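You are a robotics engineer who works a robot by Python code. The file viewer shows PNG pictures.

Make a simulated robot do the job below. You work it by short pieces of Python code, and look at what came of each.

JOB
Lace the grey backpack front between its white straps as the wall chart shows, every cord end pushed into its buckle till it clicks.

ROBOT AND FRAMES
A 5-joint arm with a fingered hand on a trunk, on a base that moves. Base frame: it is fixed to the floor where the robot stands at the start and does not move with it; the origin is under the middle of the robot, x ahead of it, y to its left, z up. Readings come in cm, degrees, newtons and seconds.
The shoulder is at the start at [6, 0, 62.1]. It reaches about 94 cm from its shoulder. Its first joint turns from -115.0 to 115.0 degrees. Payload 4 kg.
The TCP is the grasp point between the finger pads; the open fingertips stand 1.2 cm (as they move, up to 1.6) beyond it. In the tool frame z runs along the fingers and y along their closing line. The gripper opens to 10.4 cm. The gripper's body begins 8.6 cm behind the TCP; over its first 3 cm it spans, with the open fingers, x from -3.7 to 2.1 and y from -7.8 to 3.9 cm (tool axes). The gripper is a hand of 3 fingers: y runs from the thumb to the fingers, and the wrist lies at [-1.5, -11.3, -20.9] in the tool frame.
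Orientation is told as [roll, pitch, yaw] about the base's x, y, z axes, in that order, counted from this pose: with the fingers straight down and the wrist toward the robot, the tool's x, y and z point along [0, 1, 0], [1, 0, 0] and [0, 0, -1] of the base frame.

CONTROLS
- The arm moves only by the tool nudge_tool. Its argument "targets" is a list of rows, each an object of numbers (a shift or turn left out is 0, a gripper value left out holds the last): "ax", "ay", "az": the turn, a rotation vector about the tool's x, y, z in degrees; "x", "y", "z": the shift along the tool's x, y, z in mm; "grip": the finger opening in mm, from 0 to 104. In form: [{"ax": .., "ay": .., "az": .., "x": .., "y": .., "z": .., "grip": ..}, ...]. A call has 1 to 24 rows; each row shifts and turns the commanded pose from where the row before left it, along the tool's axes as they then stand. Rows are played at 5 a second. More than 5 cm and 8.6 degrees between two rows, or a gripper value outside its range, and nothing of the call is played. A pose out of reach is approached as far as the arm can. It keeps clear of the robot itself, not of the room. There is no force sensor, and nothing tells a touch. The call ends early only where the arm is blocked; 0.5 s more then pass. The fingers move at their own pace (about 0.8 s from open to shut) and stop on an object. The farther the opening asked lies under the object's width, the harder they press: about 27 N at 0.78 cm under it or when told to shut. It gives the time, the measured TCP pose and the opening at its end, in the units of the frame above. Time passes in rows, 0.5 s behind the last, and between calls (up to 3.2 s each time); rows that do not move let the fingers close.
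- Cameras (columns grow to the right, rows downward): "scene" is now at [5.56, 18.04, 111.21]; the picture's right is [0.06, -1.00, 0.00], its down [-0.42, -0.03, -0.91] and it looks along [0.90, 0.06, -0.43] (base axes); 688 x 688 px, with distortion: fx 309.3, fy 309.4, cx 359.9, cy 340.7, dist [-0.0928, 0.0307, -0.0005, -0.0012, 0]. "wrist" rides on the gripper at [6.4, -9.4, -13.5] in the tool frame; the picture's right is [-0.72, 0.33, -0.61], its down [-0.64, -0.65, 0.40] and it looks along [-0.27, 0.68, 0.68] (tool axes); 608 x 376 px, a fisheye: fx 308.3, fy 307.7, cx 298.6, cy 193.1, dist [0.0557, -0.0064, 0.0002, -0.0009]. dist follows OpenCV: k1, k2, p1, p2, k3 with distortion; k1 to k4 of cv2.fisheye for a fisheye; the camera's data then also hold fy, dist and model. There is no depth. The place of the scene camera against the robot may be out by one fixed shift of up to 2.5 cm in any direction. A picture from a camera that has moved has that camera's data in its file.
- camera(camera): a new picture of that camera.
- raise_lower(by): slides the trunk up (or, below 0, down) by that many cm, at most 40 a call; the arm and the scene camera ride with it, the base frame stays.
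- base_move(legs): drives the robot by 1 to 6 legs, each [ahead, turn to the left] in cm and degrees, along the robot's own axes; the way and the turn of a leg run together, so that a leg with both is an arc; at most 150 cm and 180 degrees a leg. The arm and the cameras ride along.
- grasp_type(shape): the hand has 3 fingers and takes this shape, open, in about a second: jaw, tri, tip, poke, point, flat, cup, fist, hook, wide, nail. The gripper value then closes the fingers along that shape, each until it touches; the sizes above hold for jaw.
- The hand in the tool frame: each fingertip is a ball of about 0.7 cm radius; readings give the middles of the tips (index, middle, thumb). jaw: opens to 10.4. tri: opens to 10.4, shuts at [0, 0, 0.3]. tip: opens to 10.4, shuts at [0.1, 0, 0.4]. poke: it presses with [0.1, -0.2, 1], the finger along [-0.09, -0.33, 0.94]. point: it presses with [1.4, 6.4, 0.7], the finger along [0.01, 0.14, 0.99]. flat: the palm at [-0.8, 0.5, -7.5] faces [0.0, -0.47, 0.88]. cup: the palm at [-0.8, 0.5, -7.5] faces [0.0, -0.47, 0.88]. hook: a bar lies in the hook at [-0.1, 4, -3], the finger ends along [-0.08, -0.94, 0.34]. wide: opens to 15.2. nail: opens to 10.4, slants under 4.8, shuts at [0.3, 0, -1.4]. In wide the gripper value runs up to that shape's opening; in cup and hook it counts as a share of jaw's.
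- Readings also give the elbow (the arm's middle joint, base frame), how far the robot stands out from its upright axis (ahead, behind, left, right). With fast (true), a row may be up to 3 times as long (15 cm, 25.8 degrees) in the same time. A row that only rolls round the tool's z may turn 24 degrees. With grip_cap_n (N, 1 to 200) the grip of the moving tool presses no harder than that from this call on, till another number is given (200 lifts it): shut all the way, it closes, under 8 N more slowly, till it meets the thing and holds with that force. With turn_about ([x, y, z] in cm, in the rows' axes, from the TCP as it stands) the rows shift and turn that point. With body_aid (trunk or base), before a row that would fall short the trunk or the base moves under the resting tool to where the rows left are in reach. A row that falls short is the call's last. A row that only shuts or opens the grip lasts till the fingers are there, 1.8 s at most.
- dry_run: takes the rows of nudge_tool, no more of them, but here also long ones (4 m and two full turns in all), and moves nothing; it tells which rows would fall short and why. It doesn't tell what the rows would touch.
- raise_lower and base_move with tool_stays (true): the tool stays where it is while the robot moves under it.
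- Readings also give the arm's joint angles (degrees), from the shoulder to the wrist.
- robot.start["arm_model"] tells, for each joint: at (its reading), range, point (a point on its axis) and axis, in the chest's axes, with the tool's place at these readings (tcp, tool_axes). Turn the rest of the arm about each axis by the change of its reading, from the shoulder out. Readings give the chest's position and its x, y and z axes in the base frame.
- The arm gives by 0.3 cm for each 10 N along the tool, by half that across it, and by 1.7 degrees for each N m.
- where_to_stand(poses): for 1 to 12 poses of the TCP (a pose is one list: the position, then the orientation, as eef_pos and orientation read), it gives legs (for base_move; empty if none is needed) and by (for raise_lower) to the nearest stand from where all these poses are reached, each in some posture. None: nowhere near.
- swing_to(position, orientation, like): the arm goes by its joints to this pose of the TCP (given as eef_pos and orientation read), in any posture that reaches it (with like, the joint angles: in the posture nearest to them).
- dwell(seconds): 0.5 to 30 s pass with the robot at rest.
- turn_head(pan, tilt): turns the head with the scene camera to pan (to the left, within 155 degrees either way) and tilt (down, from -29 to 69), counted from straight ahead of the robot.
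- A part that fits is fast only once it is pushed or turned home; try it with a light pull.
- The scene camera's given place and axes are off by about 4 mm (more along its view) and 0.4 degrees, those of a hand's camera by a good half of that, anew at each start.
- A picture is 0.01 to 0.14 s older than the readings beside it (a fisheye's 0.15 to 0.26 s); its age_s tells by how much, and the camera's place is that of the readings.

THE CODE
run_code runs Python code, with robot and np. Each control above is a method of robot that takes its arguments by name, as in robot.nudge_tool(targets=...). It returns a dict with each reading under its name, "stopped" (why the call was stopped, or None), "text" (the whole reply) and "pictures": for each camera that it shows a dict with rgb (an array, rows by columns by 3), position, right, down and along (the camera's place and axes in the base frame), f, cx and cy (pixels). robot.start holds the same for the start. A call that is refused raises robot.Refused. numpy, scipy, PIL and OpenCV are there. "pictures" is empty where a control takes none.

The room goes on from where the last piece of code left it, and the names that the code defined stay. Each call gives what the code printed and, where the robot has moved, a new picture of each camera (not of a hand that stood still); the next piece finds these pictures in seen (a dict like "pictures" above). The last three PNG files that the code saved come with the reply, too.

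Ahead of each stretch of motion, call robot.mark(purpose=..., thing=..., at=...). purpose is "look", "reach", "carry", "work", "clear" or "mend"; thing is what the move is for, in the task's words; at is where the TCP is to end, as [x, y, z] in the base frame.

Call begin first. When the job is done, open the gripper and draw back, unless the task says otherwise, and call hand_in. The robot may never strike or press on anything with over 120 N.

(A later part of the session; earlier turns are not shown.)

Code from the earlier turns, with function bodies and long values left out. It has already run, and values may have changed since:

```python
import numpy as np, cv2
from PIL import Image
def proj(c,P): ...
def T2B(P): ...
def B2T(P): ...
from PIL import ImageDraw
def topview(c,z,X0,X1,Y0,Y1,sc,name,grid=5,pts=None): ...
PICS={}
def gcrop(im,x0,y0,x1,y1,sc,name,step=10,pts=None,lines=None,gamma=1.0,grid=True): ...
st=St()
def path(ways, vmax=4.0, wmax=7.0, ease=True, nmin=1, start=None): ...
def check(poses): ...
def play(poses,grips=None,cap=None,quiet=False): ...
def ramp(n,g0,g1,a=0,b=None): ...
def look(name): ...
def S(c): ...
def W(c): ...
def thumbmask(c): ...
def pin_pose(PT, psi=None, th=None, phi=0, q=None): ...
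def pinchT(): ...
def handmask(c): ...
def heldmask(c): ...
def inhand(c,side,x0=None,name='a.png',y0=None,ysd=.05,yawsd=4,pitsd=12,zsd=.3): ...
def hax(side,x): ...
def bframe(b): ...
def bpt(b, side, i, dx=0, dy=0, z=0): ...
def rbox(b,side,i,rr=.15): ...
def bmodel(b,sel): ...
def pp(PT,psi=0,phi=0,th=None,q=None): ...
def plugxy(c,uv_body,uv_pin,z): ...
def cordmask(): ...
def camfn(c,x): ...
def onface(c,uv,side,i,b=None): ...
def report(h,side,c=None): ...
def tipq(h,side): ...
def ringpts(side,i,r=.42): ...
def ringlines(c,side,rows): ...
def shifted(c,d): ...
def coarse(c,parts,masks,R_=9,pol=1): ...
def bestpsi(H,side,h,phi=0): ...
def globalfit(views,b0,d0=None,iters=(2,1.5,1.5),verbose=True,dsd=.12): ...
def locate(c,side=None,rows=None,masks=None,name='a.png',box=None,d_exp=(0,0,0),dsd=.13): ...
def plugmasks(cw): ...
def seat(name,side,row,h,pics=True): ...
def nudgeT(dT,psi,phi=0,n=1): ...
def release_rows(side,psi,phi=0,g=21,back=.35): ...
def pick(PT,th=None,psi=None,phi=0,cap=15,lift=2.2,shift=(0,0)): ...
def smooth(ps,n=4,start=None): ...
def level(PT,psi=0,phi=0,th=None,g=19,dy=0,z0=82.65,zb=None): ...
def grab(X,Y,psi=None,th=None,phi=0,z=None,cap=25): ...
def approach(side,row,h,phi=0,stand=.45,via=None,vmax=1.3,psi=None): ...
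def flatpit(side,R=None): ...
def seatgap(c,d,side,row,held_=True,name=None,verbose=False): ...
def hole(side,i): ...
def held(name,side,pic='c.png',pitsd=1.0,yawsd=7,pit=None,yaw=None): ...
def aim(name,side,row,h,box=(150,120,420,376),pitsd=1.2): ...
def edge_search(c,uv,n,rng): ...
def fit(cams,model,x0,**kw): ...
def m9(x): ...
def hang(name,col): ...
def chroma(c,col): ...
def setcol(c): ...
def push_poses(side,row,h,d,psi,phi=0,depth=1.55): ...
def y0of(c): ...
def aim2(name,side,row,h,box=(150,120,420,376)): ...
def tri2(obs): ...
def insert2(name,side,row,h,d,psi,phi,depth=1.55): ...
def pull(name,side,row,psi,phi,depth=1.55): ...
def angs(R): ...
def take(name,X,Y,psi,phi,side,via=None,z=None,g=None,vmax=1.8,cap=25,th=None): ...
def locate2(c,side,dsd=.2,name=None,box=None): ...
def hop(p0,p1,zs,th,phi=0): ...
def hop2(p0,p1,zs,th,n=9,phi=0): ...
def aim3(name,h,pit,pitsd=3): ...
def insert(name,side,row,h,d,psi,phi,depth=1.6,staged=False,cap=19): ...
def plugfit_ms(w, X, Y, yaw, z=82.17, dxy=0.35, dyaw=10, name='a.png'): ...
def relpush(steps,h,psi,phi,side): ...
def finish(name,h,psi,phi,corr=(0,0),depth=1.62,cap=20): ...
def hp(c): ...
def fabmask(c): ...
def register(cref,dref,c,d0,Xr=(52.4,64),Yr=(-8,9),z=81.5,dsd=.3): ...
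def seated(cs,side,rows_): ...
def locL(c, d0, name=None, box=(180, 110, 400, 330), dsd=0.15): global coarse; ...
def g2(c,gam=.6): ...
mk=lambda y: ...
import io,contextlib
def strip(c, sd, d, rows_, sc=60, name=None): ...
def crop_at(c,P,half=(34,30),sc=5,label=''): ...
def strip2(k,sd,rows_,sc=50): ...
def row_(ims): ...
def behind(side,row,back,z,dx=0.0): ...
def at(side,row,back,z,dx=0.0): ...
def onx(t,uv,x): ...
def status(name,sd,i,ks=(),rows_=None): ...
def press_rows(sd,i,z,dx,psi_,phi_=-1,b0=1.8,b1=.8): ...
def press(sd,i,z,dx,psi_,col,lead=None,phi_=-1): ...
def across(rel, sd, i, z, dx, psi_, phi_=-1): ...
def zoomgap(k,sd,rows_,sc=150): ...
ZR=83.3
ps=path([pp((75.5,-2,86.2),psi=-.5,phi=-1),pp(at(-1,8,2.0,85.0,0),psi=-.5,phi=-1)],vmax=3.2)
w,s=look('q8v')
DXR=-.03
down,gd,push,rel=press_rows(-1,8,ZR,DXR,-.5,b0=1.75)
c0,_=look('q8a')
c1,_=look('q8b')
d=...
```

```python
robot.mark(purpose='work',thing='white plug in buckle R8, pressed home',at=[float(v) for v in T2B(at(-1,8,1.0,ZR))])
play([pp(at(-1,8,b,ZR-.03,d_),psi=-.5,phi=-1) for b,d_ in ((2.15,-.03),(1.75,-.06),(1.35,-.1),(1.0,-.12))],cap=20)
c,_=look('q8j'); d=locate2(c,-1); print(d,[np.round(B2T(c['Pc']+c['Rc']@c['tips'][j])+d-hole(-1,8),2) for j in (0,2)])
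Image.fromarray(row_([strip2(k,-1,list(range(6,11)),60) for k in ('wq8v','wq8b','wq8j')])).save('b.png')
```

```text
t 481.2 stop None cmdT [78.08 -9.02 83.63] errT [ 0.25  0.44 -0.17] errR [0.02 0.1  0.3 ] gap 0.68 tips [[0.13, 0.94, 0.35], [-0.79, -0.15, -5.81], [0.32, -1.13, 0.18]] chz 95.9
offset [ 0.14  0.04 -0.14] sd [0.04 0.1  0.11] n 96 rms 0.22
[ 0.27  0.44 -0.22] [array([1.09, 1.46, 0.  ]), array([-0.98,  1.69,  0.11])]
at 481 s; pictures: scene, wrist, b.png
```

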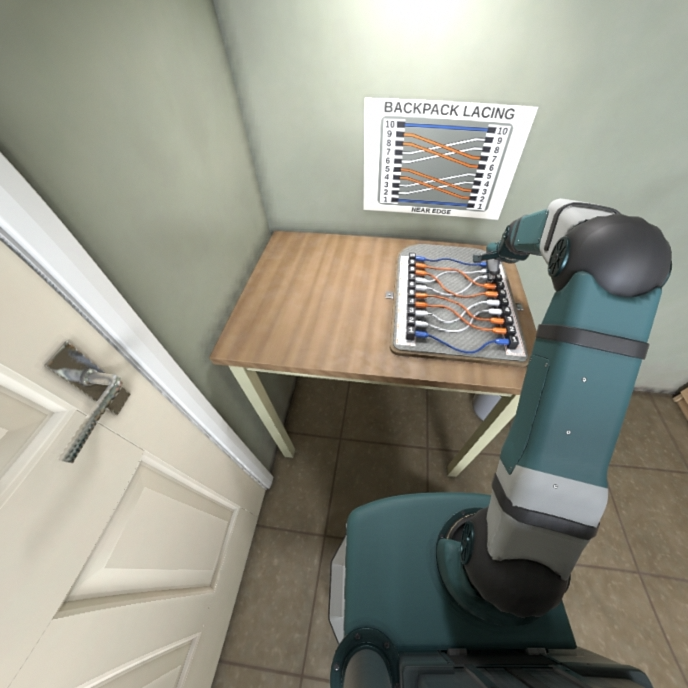

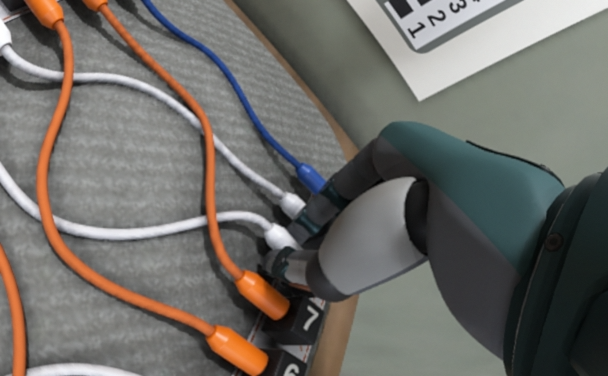

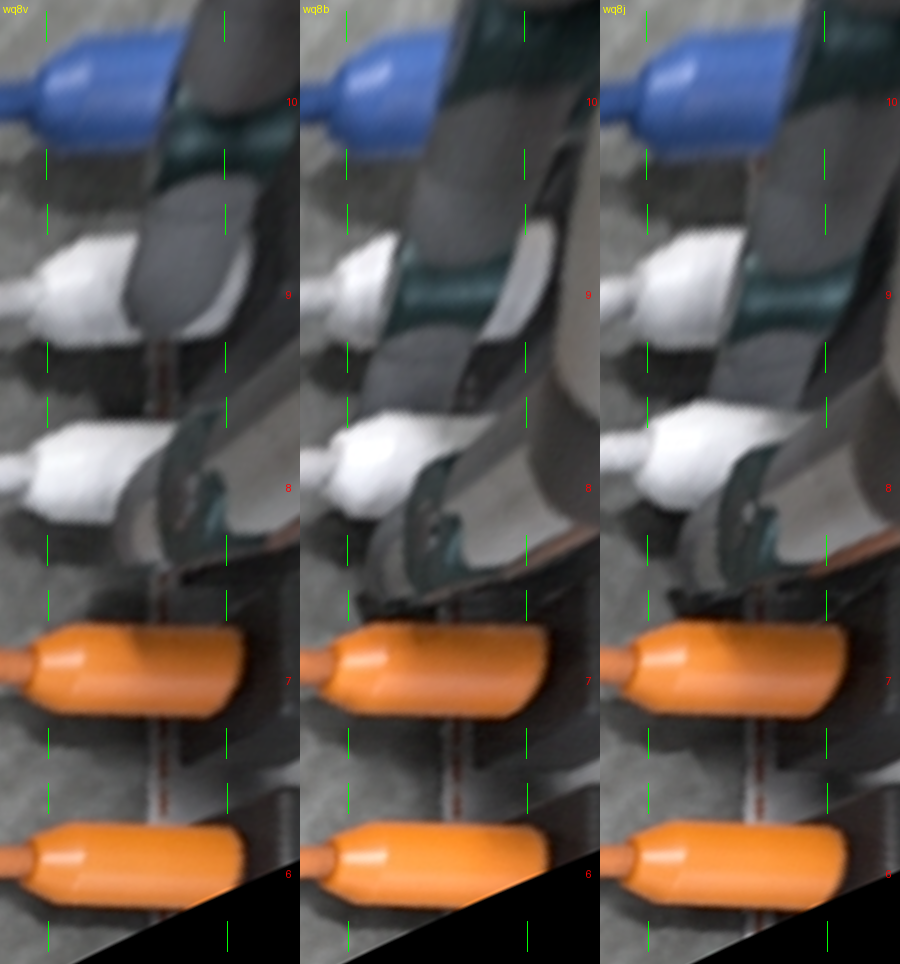

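```python
def press2(sd,i,z,dx,psi_,col,lead,shift=-.15,b0=1.85,b1=.8):
    P=lambda b,zz,d_=dx:pp(at(sd,i,b,zz,d_),psi=psi_,phi=-1); nm='%s plug in buckle %s%d'%(col,'L' if sd>0 else 'R',i)
    down=[P(b0+.1,z+.85,dx+.05),P(b0,z+.1,dx+.03),P(b0,z),P(b0,z+.005),P(b0-.02,z)]
    robot.mark(purpose='reach',thing=nm,at=[float(v) for v in T2B(at(sd,i,b0,z))])
    play(lead+down,[19]*len(lead)+[19,19,0,0,0],cap=20,quiet=True)
    robot.mark(purpose='work',thing=nm+', pressed home',at=[float(v) for v in T2B(at(sd,i,b1,z))])
    play([P(b0+(b1-b0)*f,z,dx+shift*min(1,f*1.5)) for f in (.35,.72,1)],cap=20)
    return [P(1.35,z,dx+shift*.5),P(1.55,z+.2),P(1.8,z+1.15)]
rel=[pp(at(-1,8,b,z,-.1),psi=-.5,phi=-1) for b,z in ((1.5,ZR),(1.65,ZR+.2),(1.85,ZR+1.15))]
ks=[]
for i,col in ((7,'orange'),(6,'orange'),(5,'white')):
    rel=press2(-1,i,ZR,-.12,-.5,col,across(rel,-1,i,ZR,-.12,-.5))
    c,_=look('q%dj'%i); ks.append('wq%dj'%i); d=locate2(c,-1); print(d,[np.round(B2T(c['Pc']+c['Rc']@c['tips'][j])+d-hole(-1,i),2) for j in (0,2)])
    if abs(B2T(c['Pm']-c['Pc'])[2])>.45 or st.last['finger_gap']<.3: print('odd'); break
Image.fromarray(row_([strip2(k,-1,list(range(4,11)),50) for k in ['wq8v']+ks])).save('b.png')
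```

```text
t 484.8 stop None cmdT [74.72 -9.23 83.66] errT [ 0.28  0.51 -0.11] errR [ 0.13 -0.1   0.  ] gap 0.73 tips [[0.08, 0.91, 0.35], [-0.74, -0.19, -5.98], [0.19, -1.19, 0.17]] chz 95.97
offset [ 0.14  0.14 -0.13] sd [0.05 0.1  0.11] n 96 rms 0.20
[ 0.28  0.6  -0.21] [array([0.92, 1.37, 0.05]), array([-1.18,  1.52,  0.18])]
t 488.2 stop None cmdT [71.5  -9.24 83.66] errT [ 0.29  0.58 -0.04] errR [ 0.34 -0.    0.11] gap 0.47 tips [[0.2, 1.01, 0.37], [-0.93, -0.32, -5.79], [0.26, -1.04, 0.32]] chz 95.95
offset [ 0.11  0.05 -0.18] sd [0.03 0.05 0.06] n 107 rms 0.19
[ 0.26  0.57 -0.26] [array([ 1.  ,  1.46, -0.03]), array([-1.05,  1.54, -0.03])]
t 491.6 stop None cmdT [68.28 -9.24 83.66] errT [ 0.3   0.4  -0.05] errR [0.2 0.2 0.1] gap 0.7 tips [[0.09, 0.89, 0.4], [-0.78, -0.32, -5.82], [0.19, -1.2, 0.28]] chz 96.04
offset [ 0.15  0.19 -0.21] sd [0.03 0.06 0.06] n 112 rms 0.33
[ 0.29  0.55 -0.29] [array([ 0.91,  1.33, -0.08]), array([-1.18,  1.46, -0.01])]
at 492 s; pictures: scene, wrist, b.png
```

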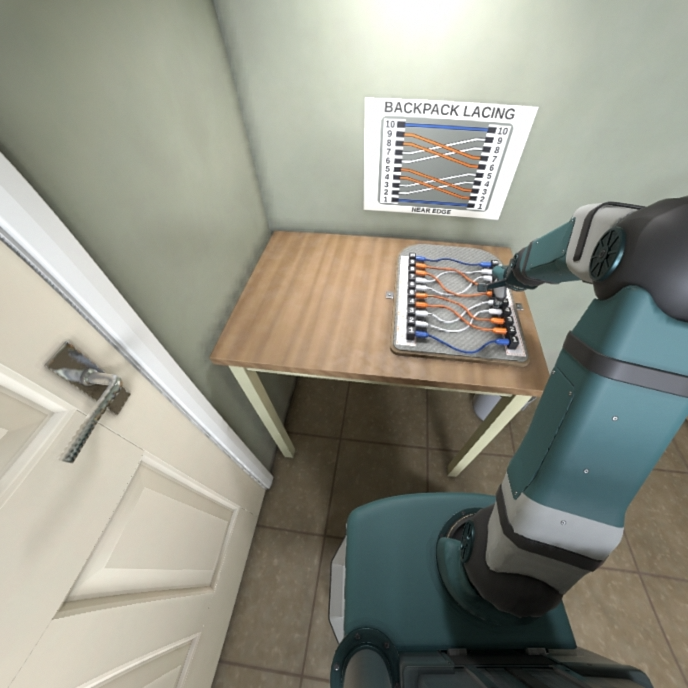

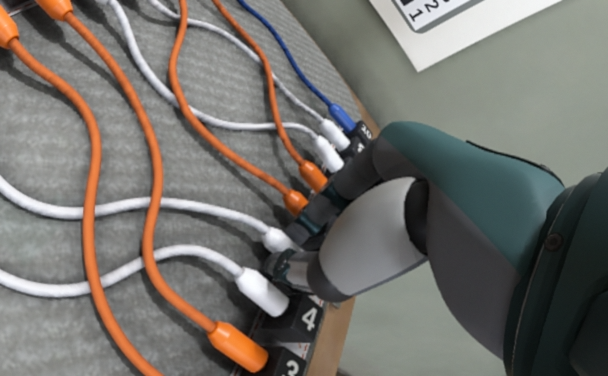

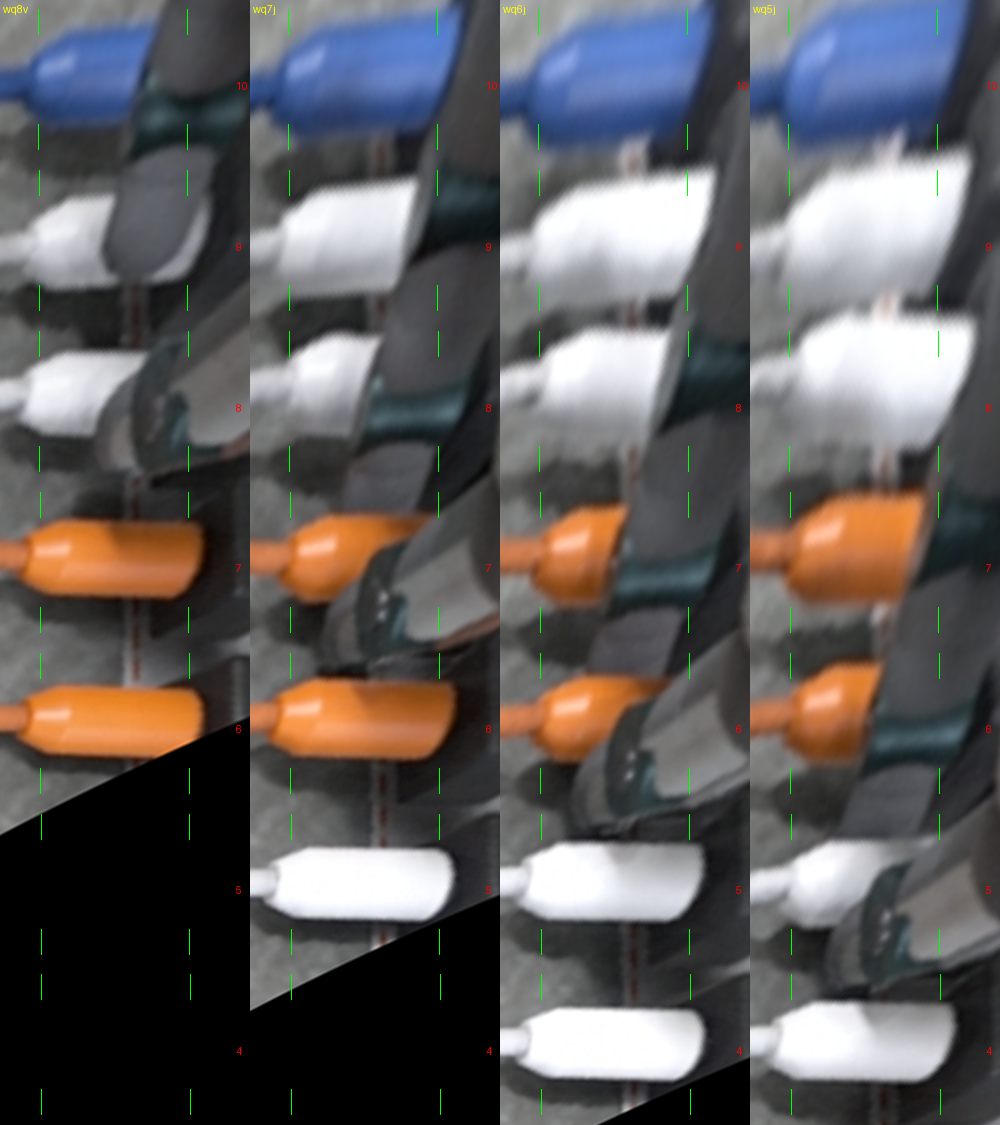

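```python
ks=[]
for i,col in ((4,'white'),(3,'orange'),(2,'orange')):
    rel=press2(-1,i,ZR+.03,-.1,-.5,col,across(rel,-1,i,ZR+.03,-.1,-.5))
    c,_=look('q%dj'%i); ks.append('wq%dj'%i); d=locate2(c,-1); print(d,[np.round(B2T(c['Pc']+c['Rc']@c['tips'][j])+d-hole(-1,i),2) for j in (0,2)])
    if abs(B2T(c['Pm']-c['Pc'])[2])>.45 or st.last['finger_gap']<.3: print('odd'); break
Image.fromarray(row_([strip2(k,-1,list(range(1,8)),50) for k in ['wq5j']+ks])).save('b.png')
```

```text
t 495.1 stop None cmdT [65.09 -9.25 83.69] errT [ 0.28  0.44 -0.24] errR [ 0.29 -0.    0.01] gap 0.77 tips [[0.05, 0.8, 0.4], [-0.95, -0.31, -5.75], [0.31, -1.29, 0.2]] chz 96.06
offset [ 0.18  0.1  -0.31] sd [0.03 0.05 0.05] n 122 rms 0.30
[ 0.32  0.49 -0.39] [array([ 0.87,  1.23, -0.15]), array([-1.22,  1.54, -0.03])]
t 498.6 stop None cmdT [61.87 -9.25 83.69] errT [ 0.26  0.36 -0.28] errR [ 0.26 -0.    0.  ] gap 1.13 tips [[0.31, 1.11, 0.48], [-0.76, -0.29, -5.79], [0.29, -1.26, 0.18]] chz 96.04
offset [ 0.11  0.06 -0.3 ] sd [0.03 0.05 0.05] n 134 rms 0.26
[ 0.24  0.38 -0.38] [array([ 1.11,  1.36, -0.25]), array([-1.27,  1.41,  0.01])]
t 502.0 stop None cmdT [58.65 -9.26 83.69] errT [ 0.21  0.47 -0.1 ] errR [ 0.19 -0.1  -0.1 ] gap 0.86 tips [[0.26, 0.94, 0.32], [-1.0, -0.24, -5.81], [0.3, -1.12, 0.35]] chz 96.01
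offset [ 0.03  0.04 -0.34] sd [0.03 0.05 0.06] n 92 rms 0.30
[ 0.14  0.45 -0.42] [array([ 0.83,  1.41, -0.14]), array([-1.23,  1.46, -0.21])]
at 502 s; pictures: scene, wrist, b.png
```

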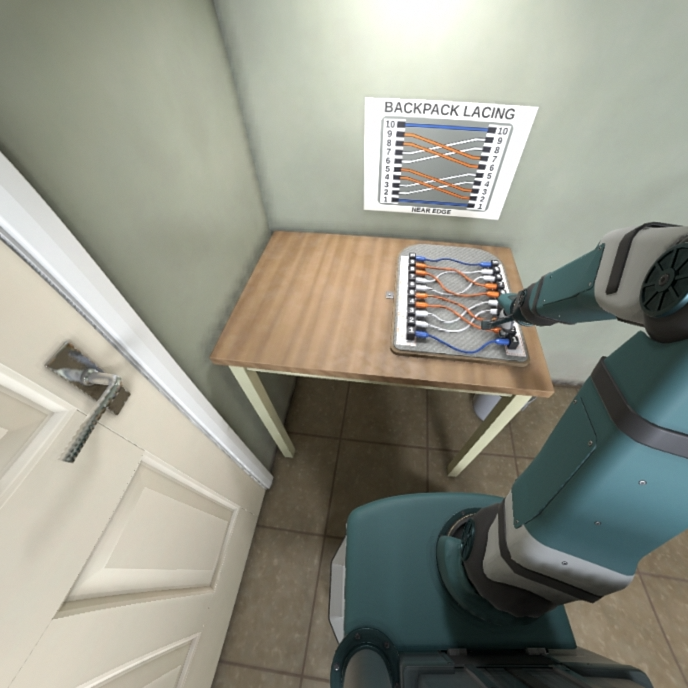

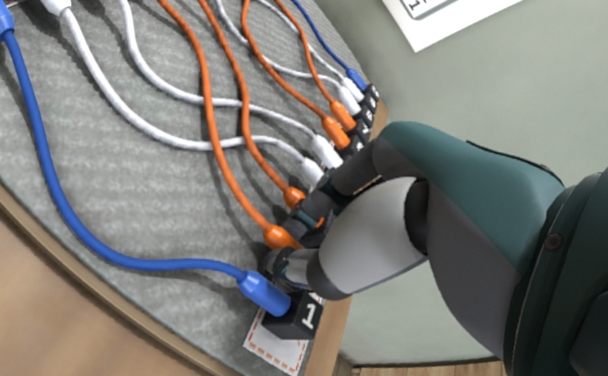

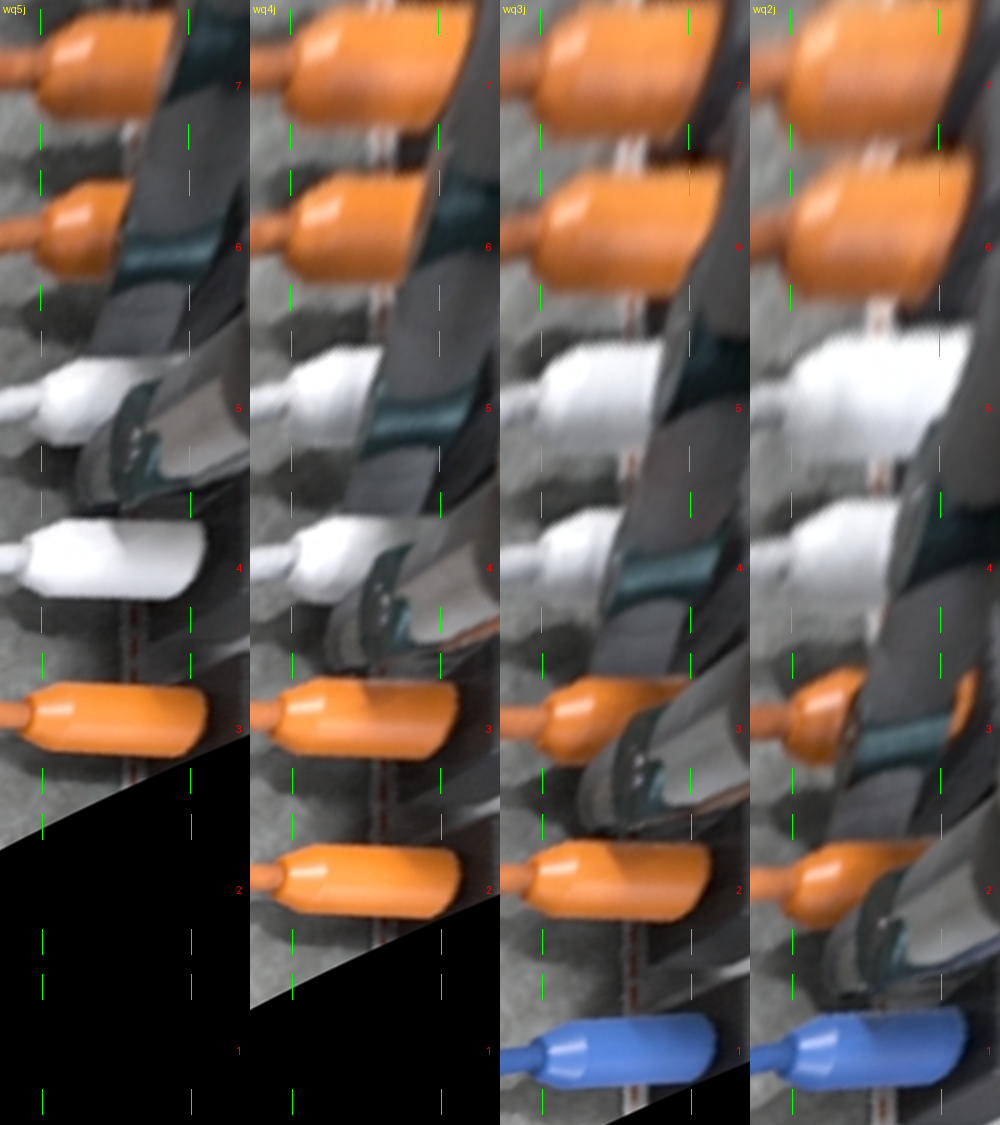

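```python
c0=PICS['wq2j']
def simcam(P,R):
    c=dict(c0); c['Pc'],c['Rc']=P,R; return W(c)
for tg,ps_ in (((52,-20,93),-15),((52,-20,93),-25),((52,-19,93),-30),((50,-19,95),-25),((54,-20,93),-20),((56,-20,93),-20),((56,-20,95),-28)):
    P,R=pp(tg,psi=ps_,phi=-1); cs=simcam(P,R); print(tg,ps_,'th %.0f'%angs(R)[0],'cam',np.round(B2T(cs['position']),1),[tuple(np.round(proj(cs,T2B(hole(sd,i)))[0]).astype(int).tolist()) for sd,i in ((-1,1),(-1,2),(-1,5),(-1,10),(1,2))],check([(P,R)]))
```

```text
(52, -20, 93) -15 th -11 cam [ 44.6  -8.7 105.3] [(109, 167), (127, 136), (175, 69), (225, 7), (-68, -13)] True
(52, -20, 93) -25 th -4 cam [ 45.9  -9.1 106.4] [(100, 200), (112, 165), (145, 84), (184, 7), (-111, 70)] True
(52, -19, 93) -30 th 1 cam [ 46.4  -8.5 106.9] [(112, 222), (119, 186), (140, 101), (169, 17), (-116, 121)] True
(50, -19, 95) -25 th -4 cam [ 43.9  -8.1 108.4] [(114, 191), (124, 160), (153, 87), (188, 14), (-86, 71)] True
(54, -20, 93) -20 th -6 cam [ 47.2  -9.1 106. ] [(95, 208), (111, 172), (152, 90), (201, 14), (-107, 49)] True
(56, -20, 93) -20 th -6 cam [ 49.2  -9.3 106.1] [(86, 235), (102, 196), (145, 107), (196, 23), (-122, 72)] True
(56, -20, 95) -28 th 0 cam [ 50.1  -9.6 108.8] [(90, 270), (97, 232), (122, 138), (158, 42), (-131, 160)] True
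at 502 s; pictures: none, as the robot has not moved
```

```python
tg=(55.5,-20,94.5)
robot.mark(purpose='clear',thing='laced backpack front',at=[float(v) for v in T2B(tg)])
up=rel+[pp(at(-1,2,1.7,86.8,-.2),psi=-1.5,phi=-1)]
ps2=path([pp((57.6,-12,91),psi=-12,phi=-1),pp(tg,psi=-27,phi=-1)],vmax=3.4,start=up[-1])
play(up+ps2,[19]*len(up)+ramp(len(ps2),19,80,a=0,b=len(ps2)-1),cap=30)
w,s=look('fin3'); print(B2T(W(w)['position']))
gcrop(w['rgb'],0,10,240,330,4,'a.png',grid=False,step=1000,gamma=.85)
Image.fromarray(np.vstack([zoomgap('wfin3',-1,range(1,6),150),zoomgap('wfin3',-1,range(6,11),150)])).save('b.png')
topview(S(s),82.6,48,90,-18,20,24,'c.png',grid=0)
```

```text
t 504.6 stop None cmdT [ 55.45 -20.08  94.85] errT [ 0.28  0.08 -0.18] errR [ 0.12 -0.17  0.2 ] gap 8.25 tips [[-0.03, 4.66, 0.52], [-0.82, -0.41, -4.69], [-0.04, -4.8, 0.25]] chz 95.9
[ 49.5   -9.5  108.22]
at 505 s; pictures: scene, wrist, a.png, b.png, c.png
```

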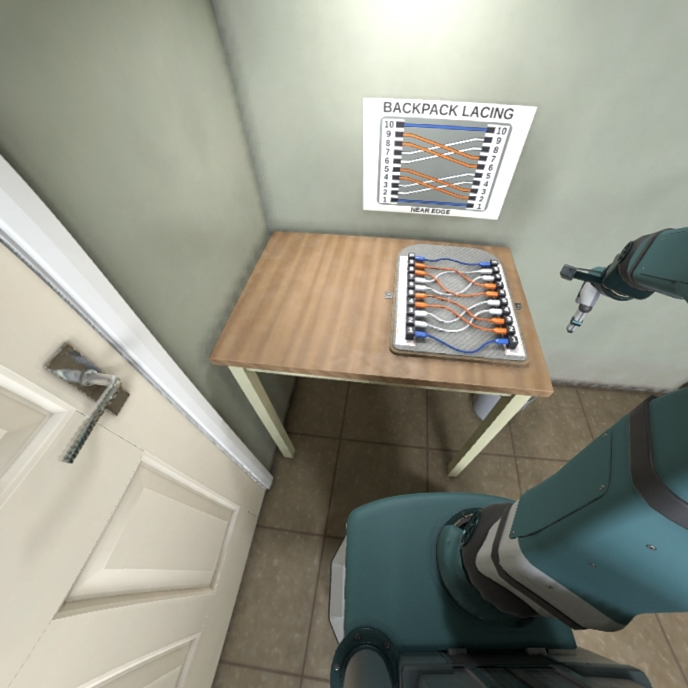

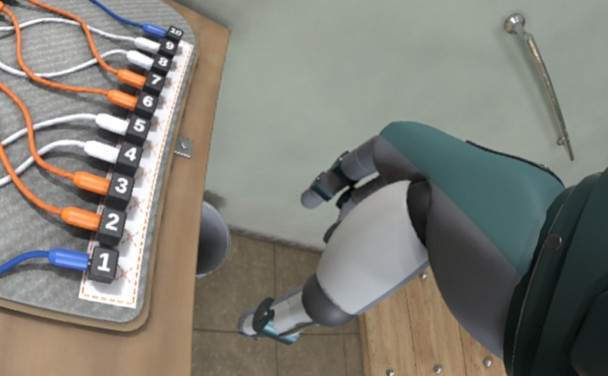

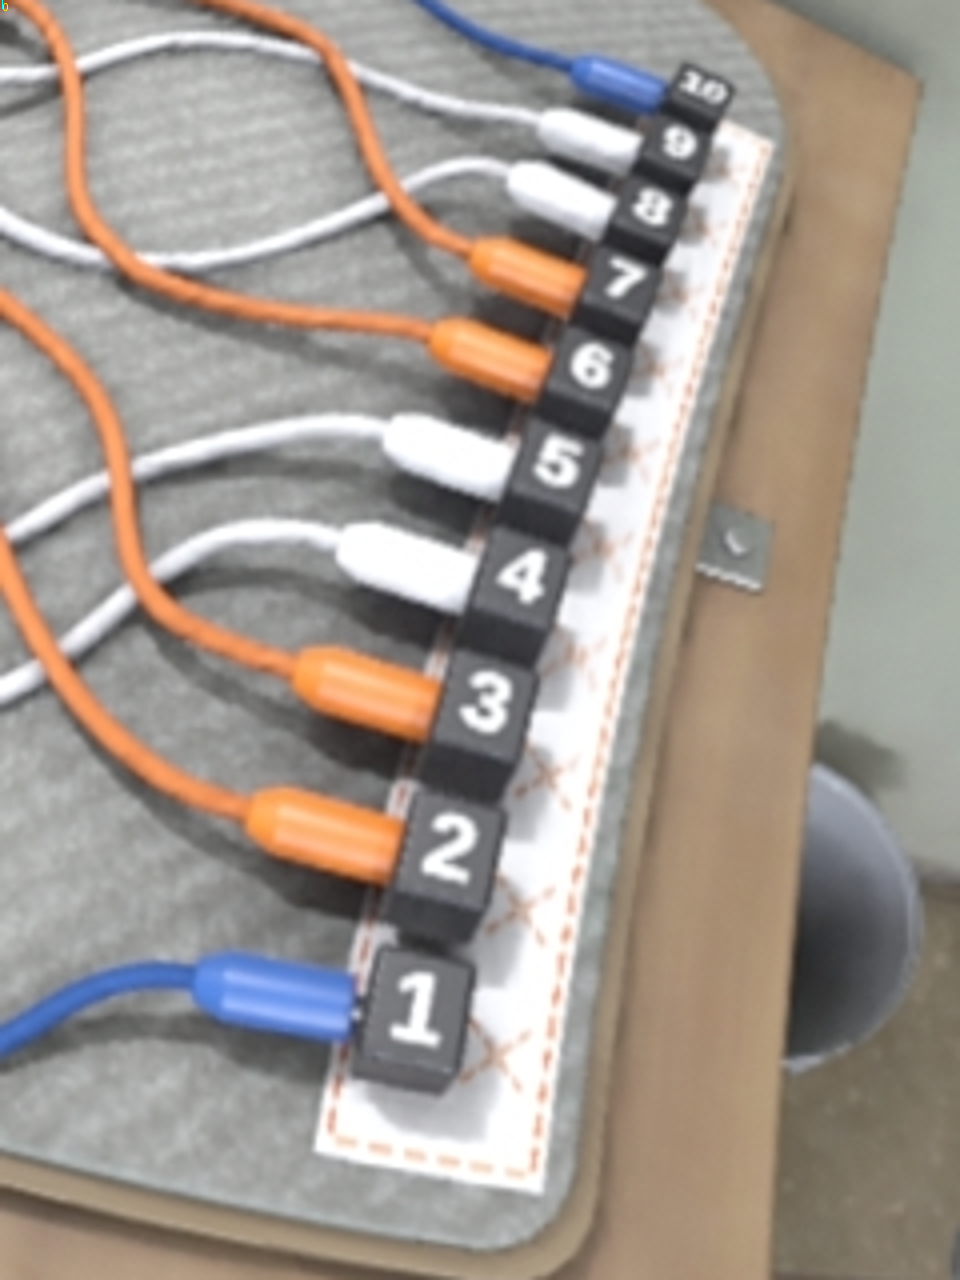

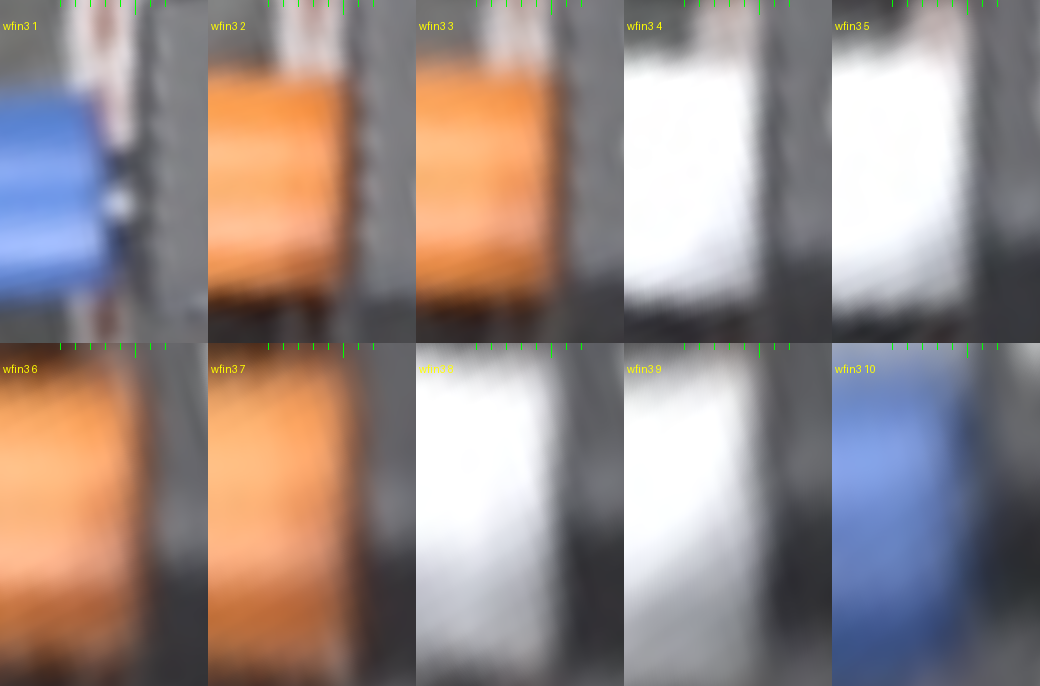

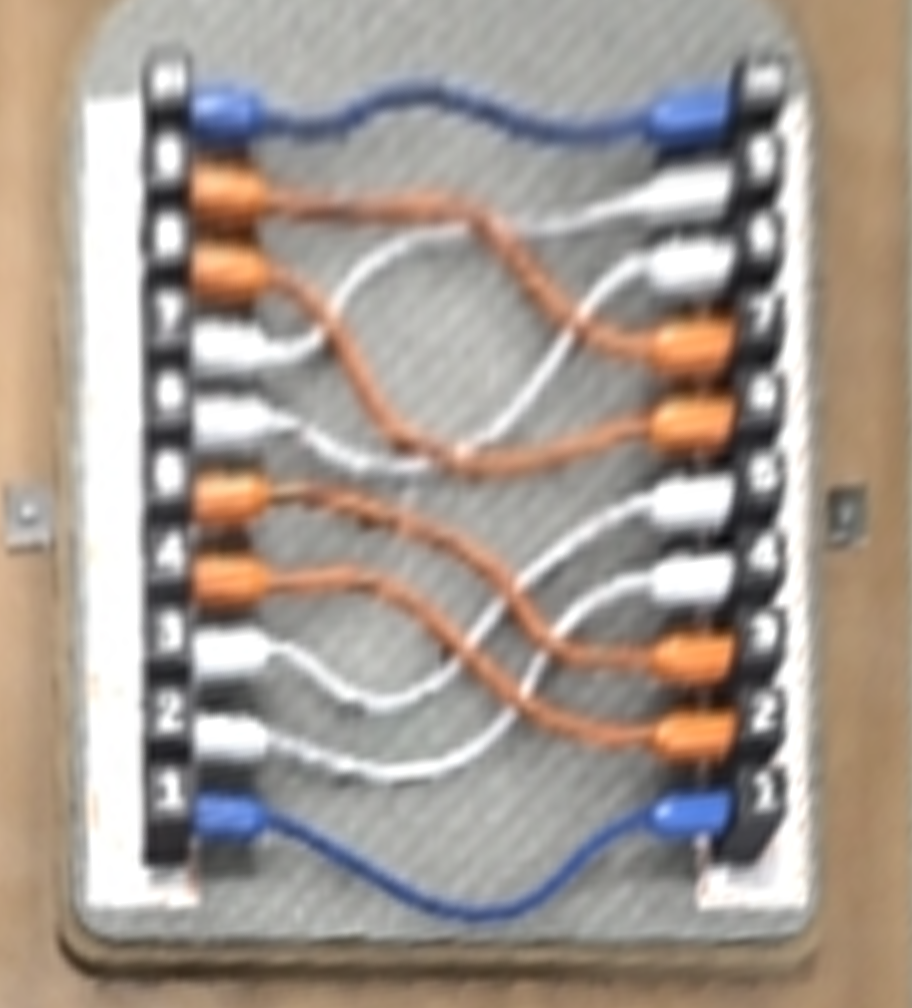

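```python
z=83.42
lead=path([pp((55.6,-12,89.5),psi=-10,phi=-1),pp(at(-1,1,1.95,86.2,-.05),psi=-1,phi=-1),pp(at(-1,1,1.95,z+1.6,-.05),psi=-.5,phi=-1)],vmax=3.4)
robot.mark(purpose='reach',thing='blue plug in buckle R1',at=[float(v) for v in T2B(at(-1,1,1.85,z))])
P=lambda sd,i,b,zz,d_:pp(at(sd,i,b,zz,d_),psi=-.5,phi=-1)
dx=-.08; down=[P(-1,1,1.9,z+.85,dx),P(-1,1,1.8,z+.1,dx),P(-1,1,1.8,z,dx),P(-1,1,1.8,z+.005,dx),P(-1,1,1.78,z,dx)]
n=len(lead); g=ramp(n,80,19,a=0,b=n-3); play(lead+down,g+[19,19,0,0,0],cap=20)
robot.mark(purpose='work',thing='blue plug in buckle R1, pressed home',at=[float(v) for v in T2B(at(-1,1,.75,z))])
play([P(-1,1,b,z,dx-.04) for b in (1.43,1.05,.75)],cap=20)
rel=[P(-1,1,1.35,z,dx),P(-1,1,1.55,z+.2,dx),P(-1,1,1.8,z+1.15,dx)]
c,_=look('q1j'); dref=np.array([.14,.45,-.42]); d=register(PICS['wq2j'],dref,c,dref); print(d,[np.round(B2T(c['Pc']+c['Rc']@c['tips'][j])+d-hole(-1,1),2) for j in (0,2)])
I=[np.array(topview(g2(shifted(W(cc),dd),.8),83.06,53.5,64,-11.2,-5.2,70,None,grid=1)) for cc,dd in ((PICS['wq2j'],dref),(c,d))]
Image.fromarray(row_(I)).save('b.png')
```

```text
t 507.3 stop None cmdT [55.6  -8.29 83.78] errT [ 0.32  0.18 -0.16] errR [ 0.37  0.1  -0.29] gap 1.24 tips [[0.28, 0.9, 0.22], [-0.97, -0.4, -5.31], [-0.02, -1.31, 0.21]] chz 95.9
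t 508.3 stop None cmdT [55.57 -9.31 83.78] errT [ 0.22  0.44 -0.13] errR [0.13 0.1  0.2 ] gap 1.17 tips [[0.28, 0.9, 0.22], [-0.93, -0.34, -5.95], [0.5, -1.23, 0.2]] chz 95.96
registered [ 0.13  0.47 -0.33] corr 0.83 n 25291
[ 0.13  0.47 -0.33] [array([0.91, 1.41, 0.14]), array([-1.22,  1.65,  0.08])]
at 508 s; pictures: scene, wrist, b.png
```

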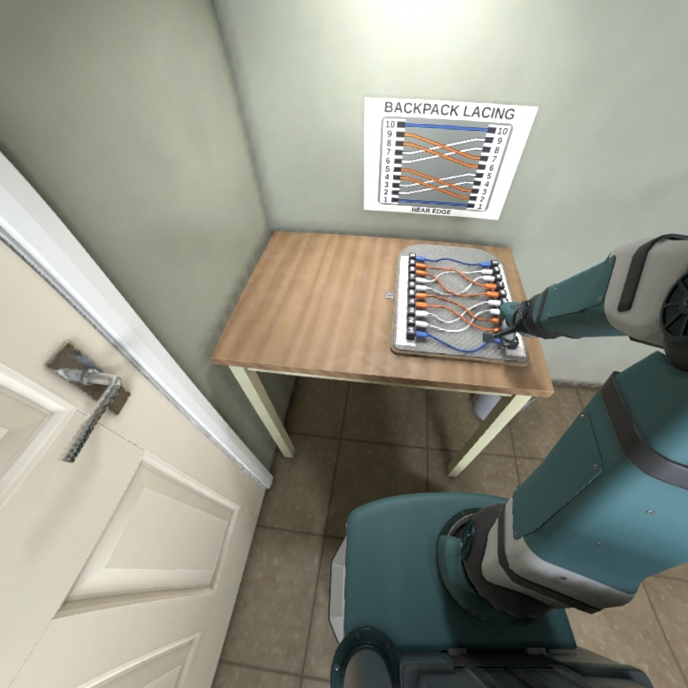

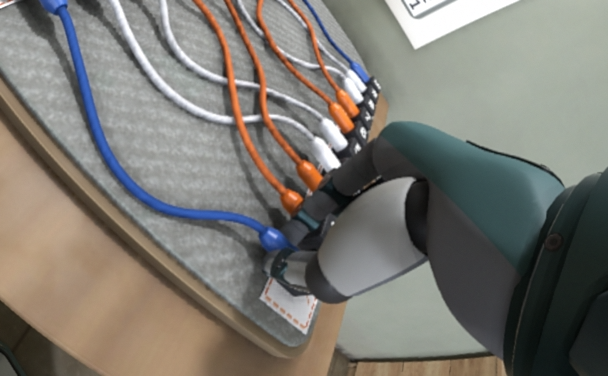

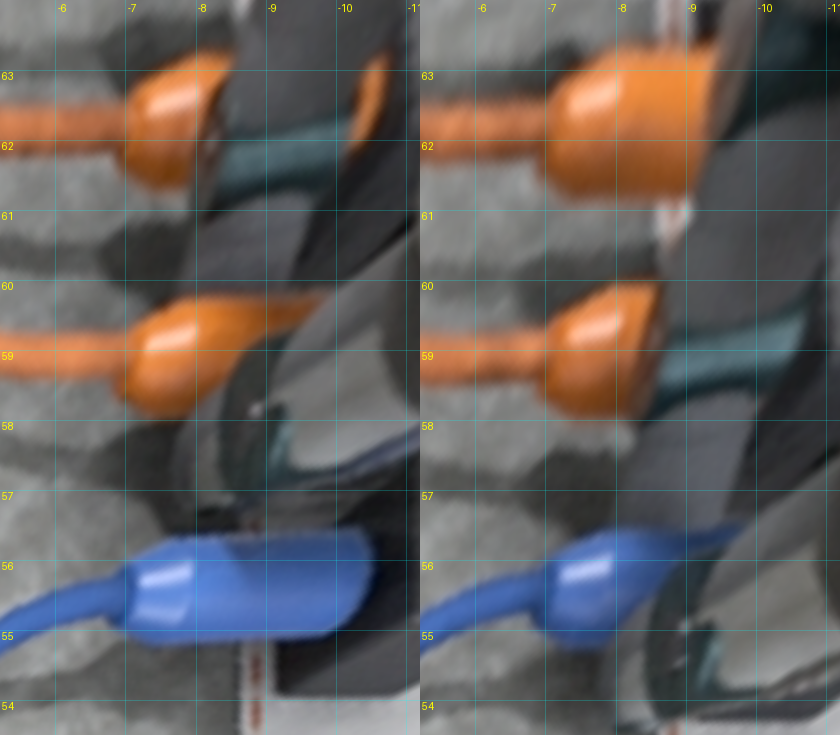

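```python
robot.mark(purpose='work',thing='blue plug in buckle R1, pressed home',at=[float(v) for v in T2B(at(-1,1,.45,z))])
play([P(-1,1,b,z-.03,d_) for b,d_ in ((.68,-.02),(.55,0),(.42,0))],cap=28)
c2,_=look('q1k'); d2=register(PICS['wq2j'],dref,c2,dref); print(d2,[np.round(B2T(c2['Pc']+c2['Rc']@c2['tips'][j])+d2-hole(-1,1),2) for j in (0,2)])
I=[np.array(topview(g2(shifted(W(cc),dd),.8),83.06,54,60.5,-9.2,-5.7,120,None,grid=1)) for cc,dd in ((PICS['wq2j'],dref),(c,d),(c2,d2))]
Image.fromarray(row_(I)).save('b.png')
```

```text
t 509.1 stop None cmdT [55.69 -9.64 83.75] errT [ 0.13  0.66 -0.03] errR [0.5  0.3  0.21] gap 1.07 tips [[0.15, 0.91, 0.3], [-0.93, -0.34, -5.95], [0.49, -1.14, 0.21]] chz 95.96
registered [ 0.05  0.63 -0.24] corr 0.83 n 24297
[ 0.05  0.63 -0.24] [array([0.96, 1.1 , 0.14]), array([-1.09,  1.46,  0.13])]
at 509 s; pictures: scene, wrist, b.png
```

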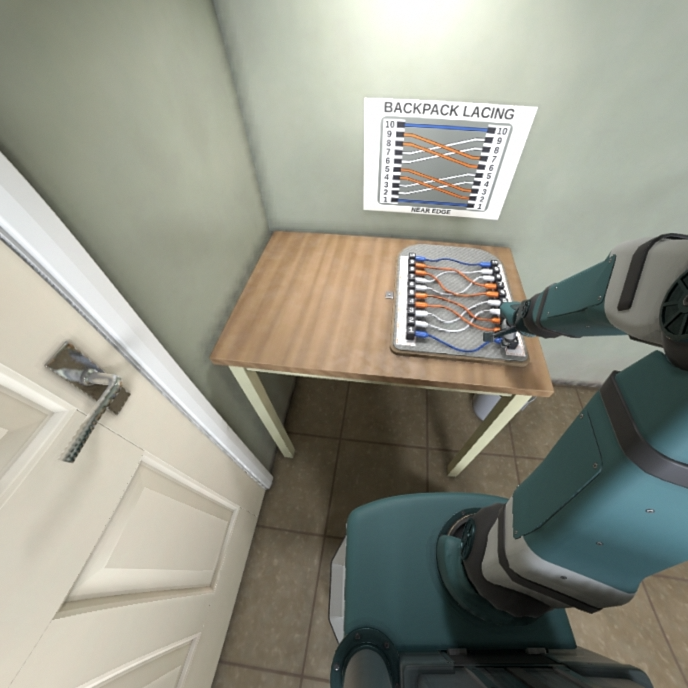

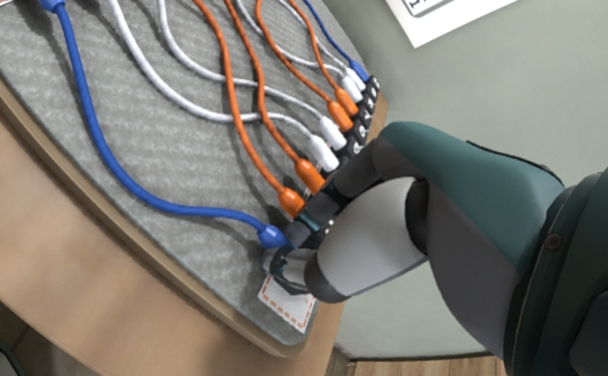

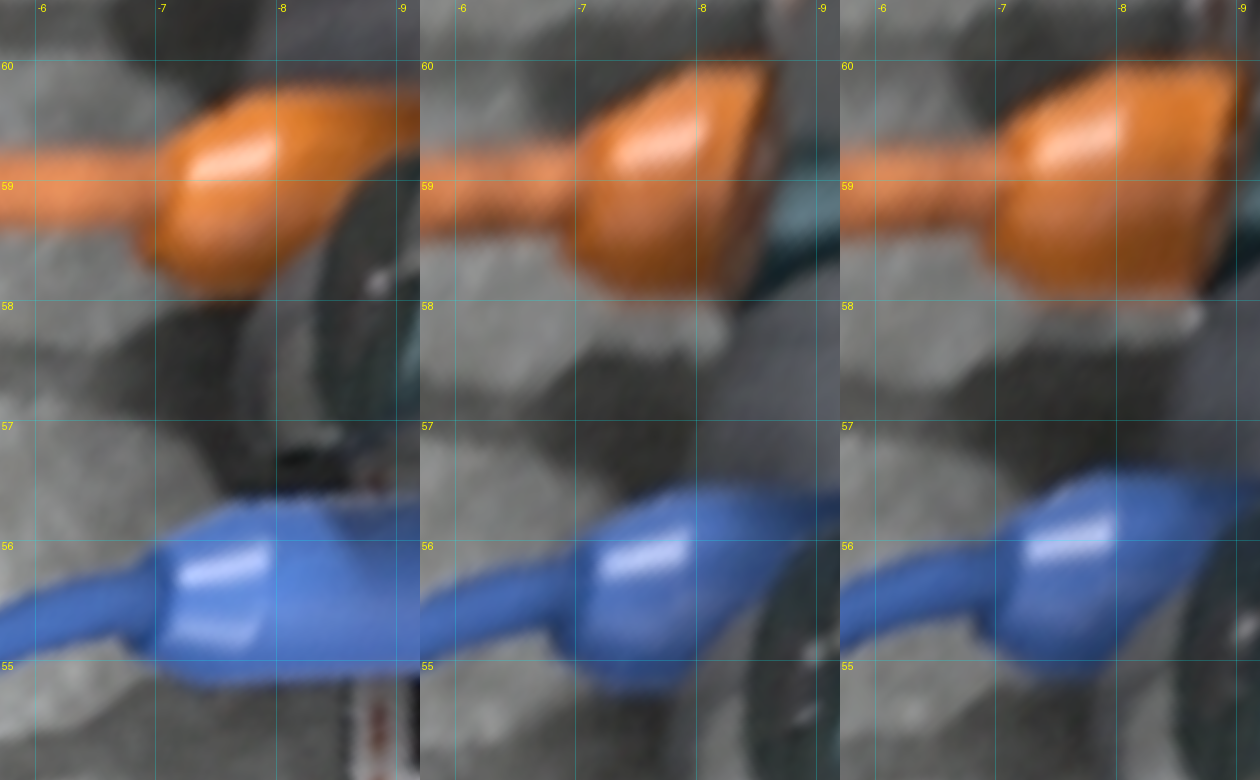

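```python
robot.mark(purpose='clear',thing='blue plug in buckle R1',at=[float(v) for v in T2B([60,7.0,85.8])])
rel=[P(-1,1,1.0,z,-.05),P(-1,1,1.3,z+.2,-.05),P(-1,1,1.7,z+1.3,-.05)]
ps=path([pp((56.3,-5,86.0),psi=-.5,phi=-1),pp((60,7.0,85.8),psi=-.5,phi=-1)],vmax=3.4,start=rel[-1])
play(rel+ps,[19]*(len(rel)+len(ps)),cap=20)
w,s=look('p0v'); print(B2T(W(w)['position']))
Image.fromarray(np.vstack([zoomgap('wp3v',1,range(1,8)),zoomgap('wp0v',1,range(1,8))])).save('a.png')
Image.fromarray(strip2('wp0v',1,list(range(1,9)),45)).save('b.png')
```

```text
t 511.4 stop None cmdT [59.99  6.88 86.14] errT [ 0.37  0.05 -0.19] errR [ 0.1 -0.  -0.1] gap 2.04 tips [[0.05, 1.56, 0.33], [-0.77, -0.32, -4.7], [0.04, -1.89, 0.3]] chz 95.98
[49.93 12.61 99.99]
at 511 s; pictures: scene, wrist, a.png, b.png
```

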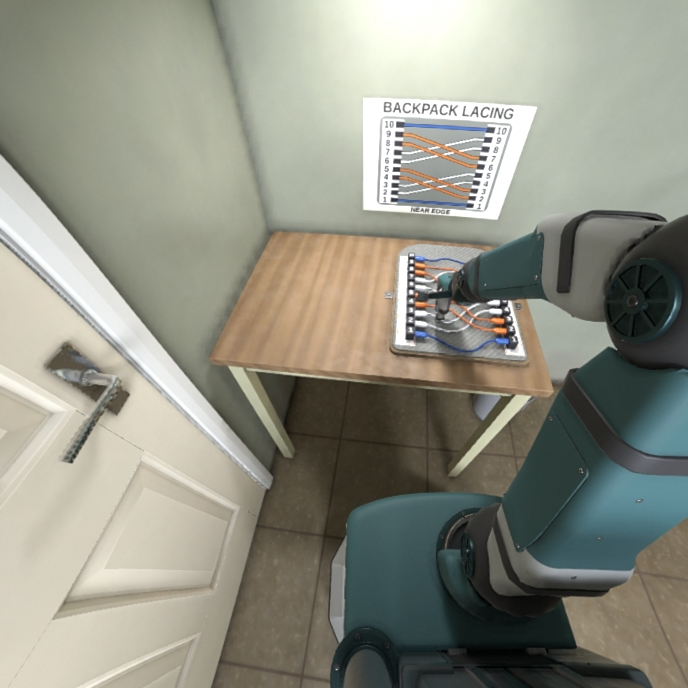

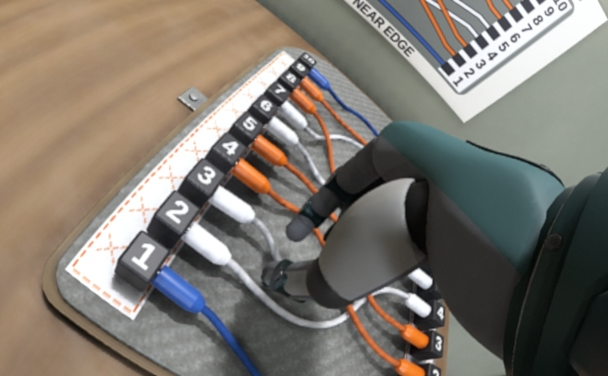

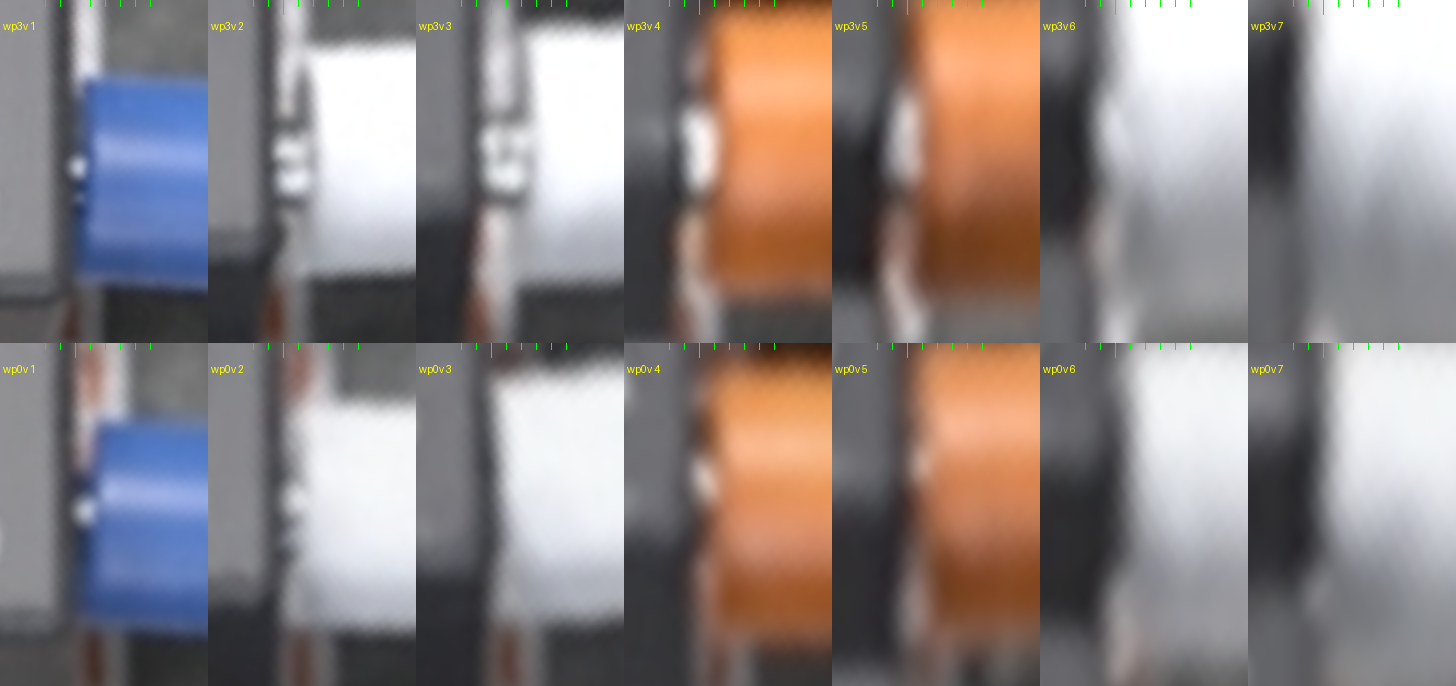

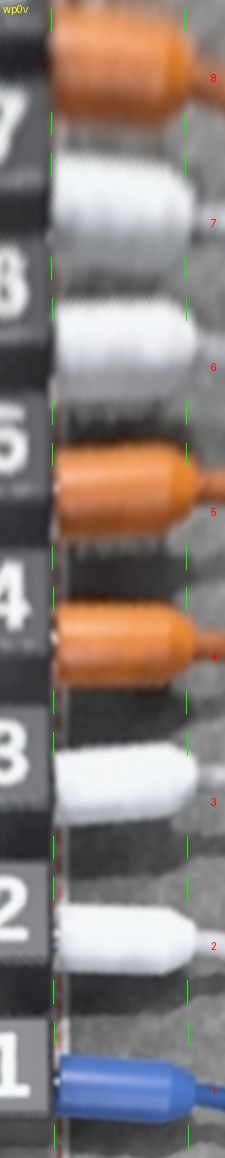

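```python
tg=(51,-12,95)
robot.mark(purpose='clear',thing='laced backpack front',at=[float(v) for v in T2B(tg)])
ps=path([pp((57.5,2.5,90),psi=-4,phi=-1),pp(tg,th=3,phi=-1)],vmax=3.6)
print(check(ps)); play(ps,ramp(len(ps),19,90,a=1,b=len(ps)-1),cap=30)
w,s=look('fin4')
gcrop(w['rgb'],0,0,280,290,4,'a.png',grid=False,step=1000); topview(S(s),82.6,48,90,-18,20,24,'b.png',grid=0)
Image.fromarray(row_([strip2(k,-1,list(range(1,11)),36) for k in ('wfin','wfin3','wfin4')])).save('c.png')
```

```text
True
t 514.0 stop None cmdT [ 50.94 -12.1   95.34] errT [ 0.14  0.04 -0.06] errR [ 0.09 -0.04 -0.06] gap 9.13 tips [[0.04, 5.2, 0.43], [-0.79, -0.27, -4.69], [-0.01, -5.32, 0.31]] chz 95.98
at 514 s; pictures: scene, wrist, a.png, b.png, c.png
```

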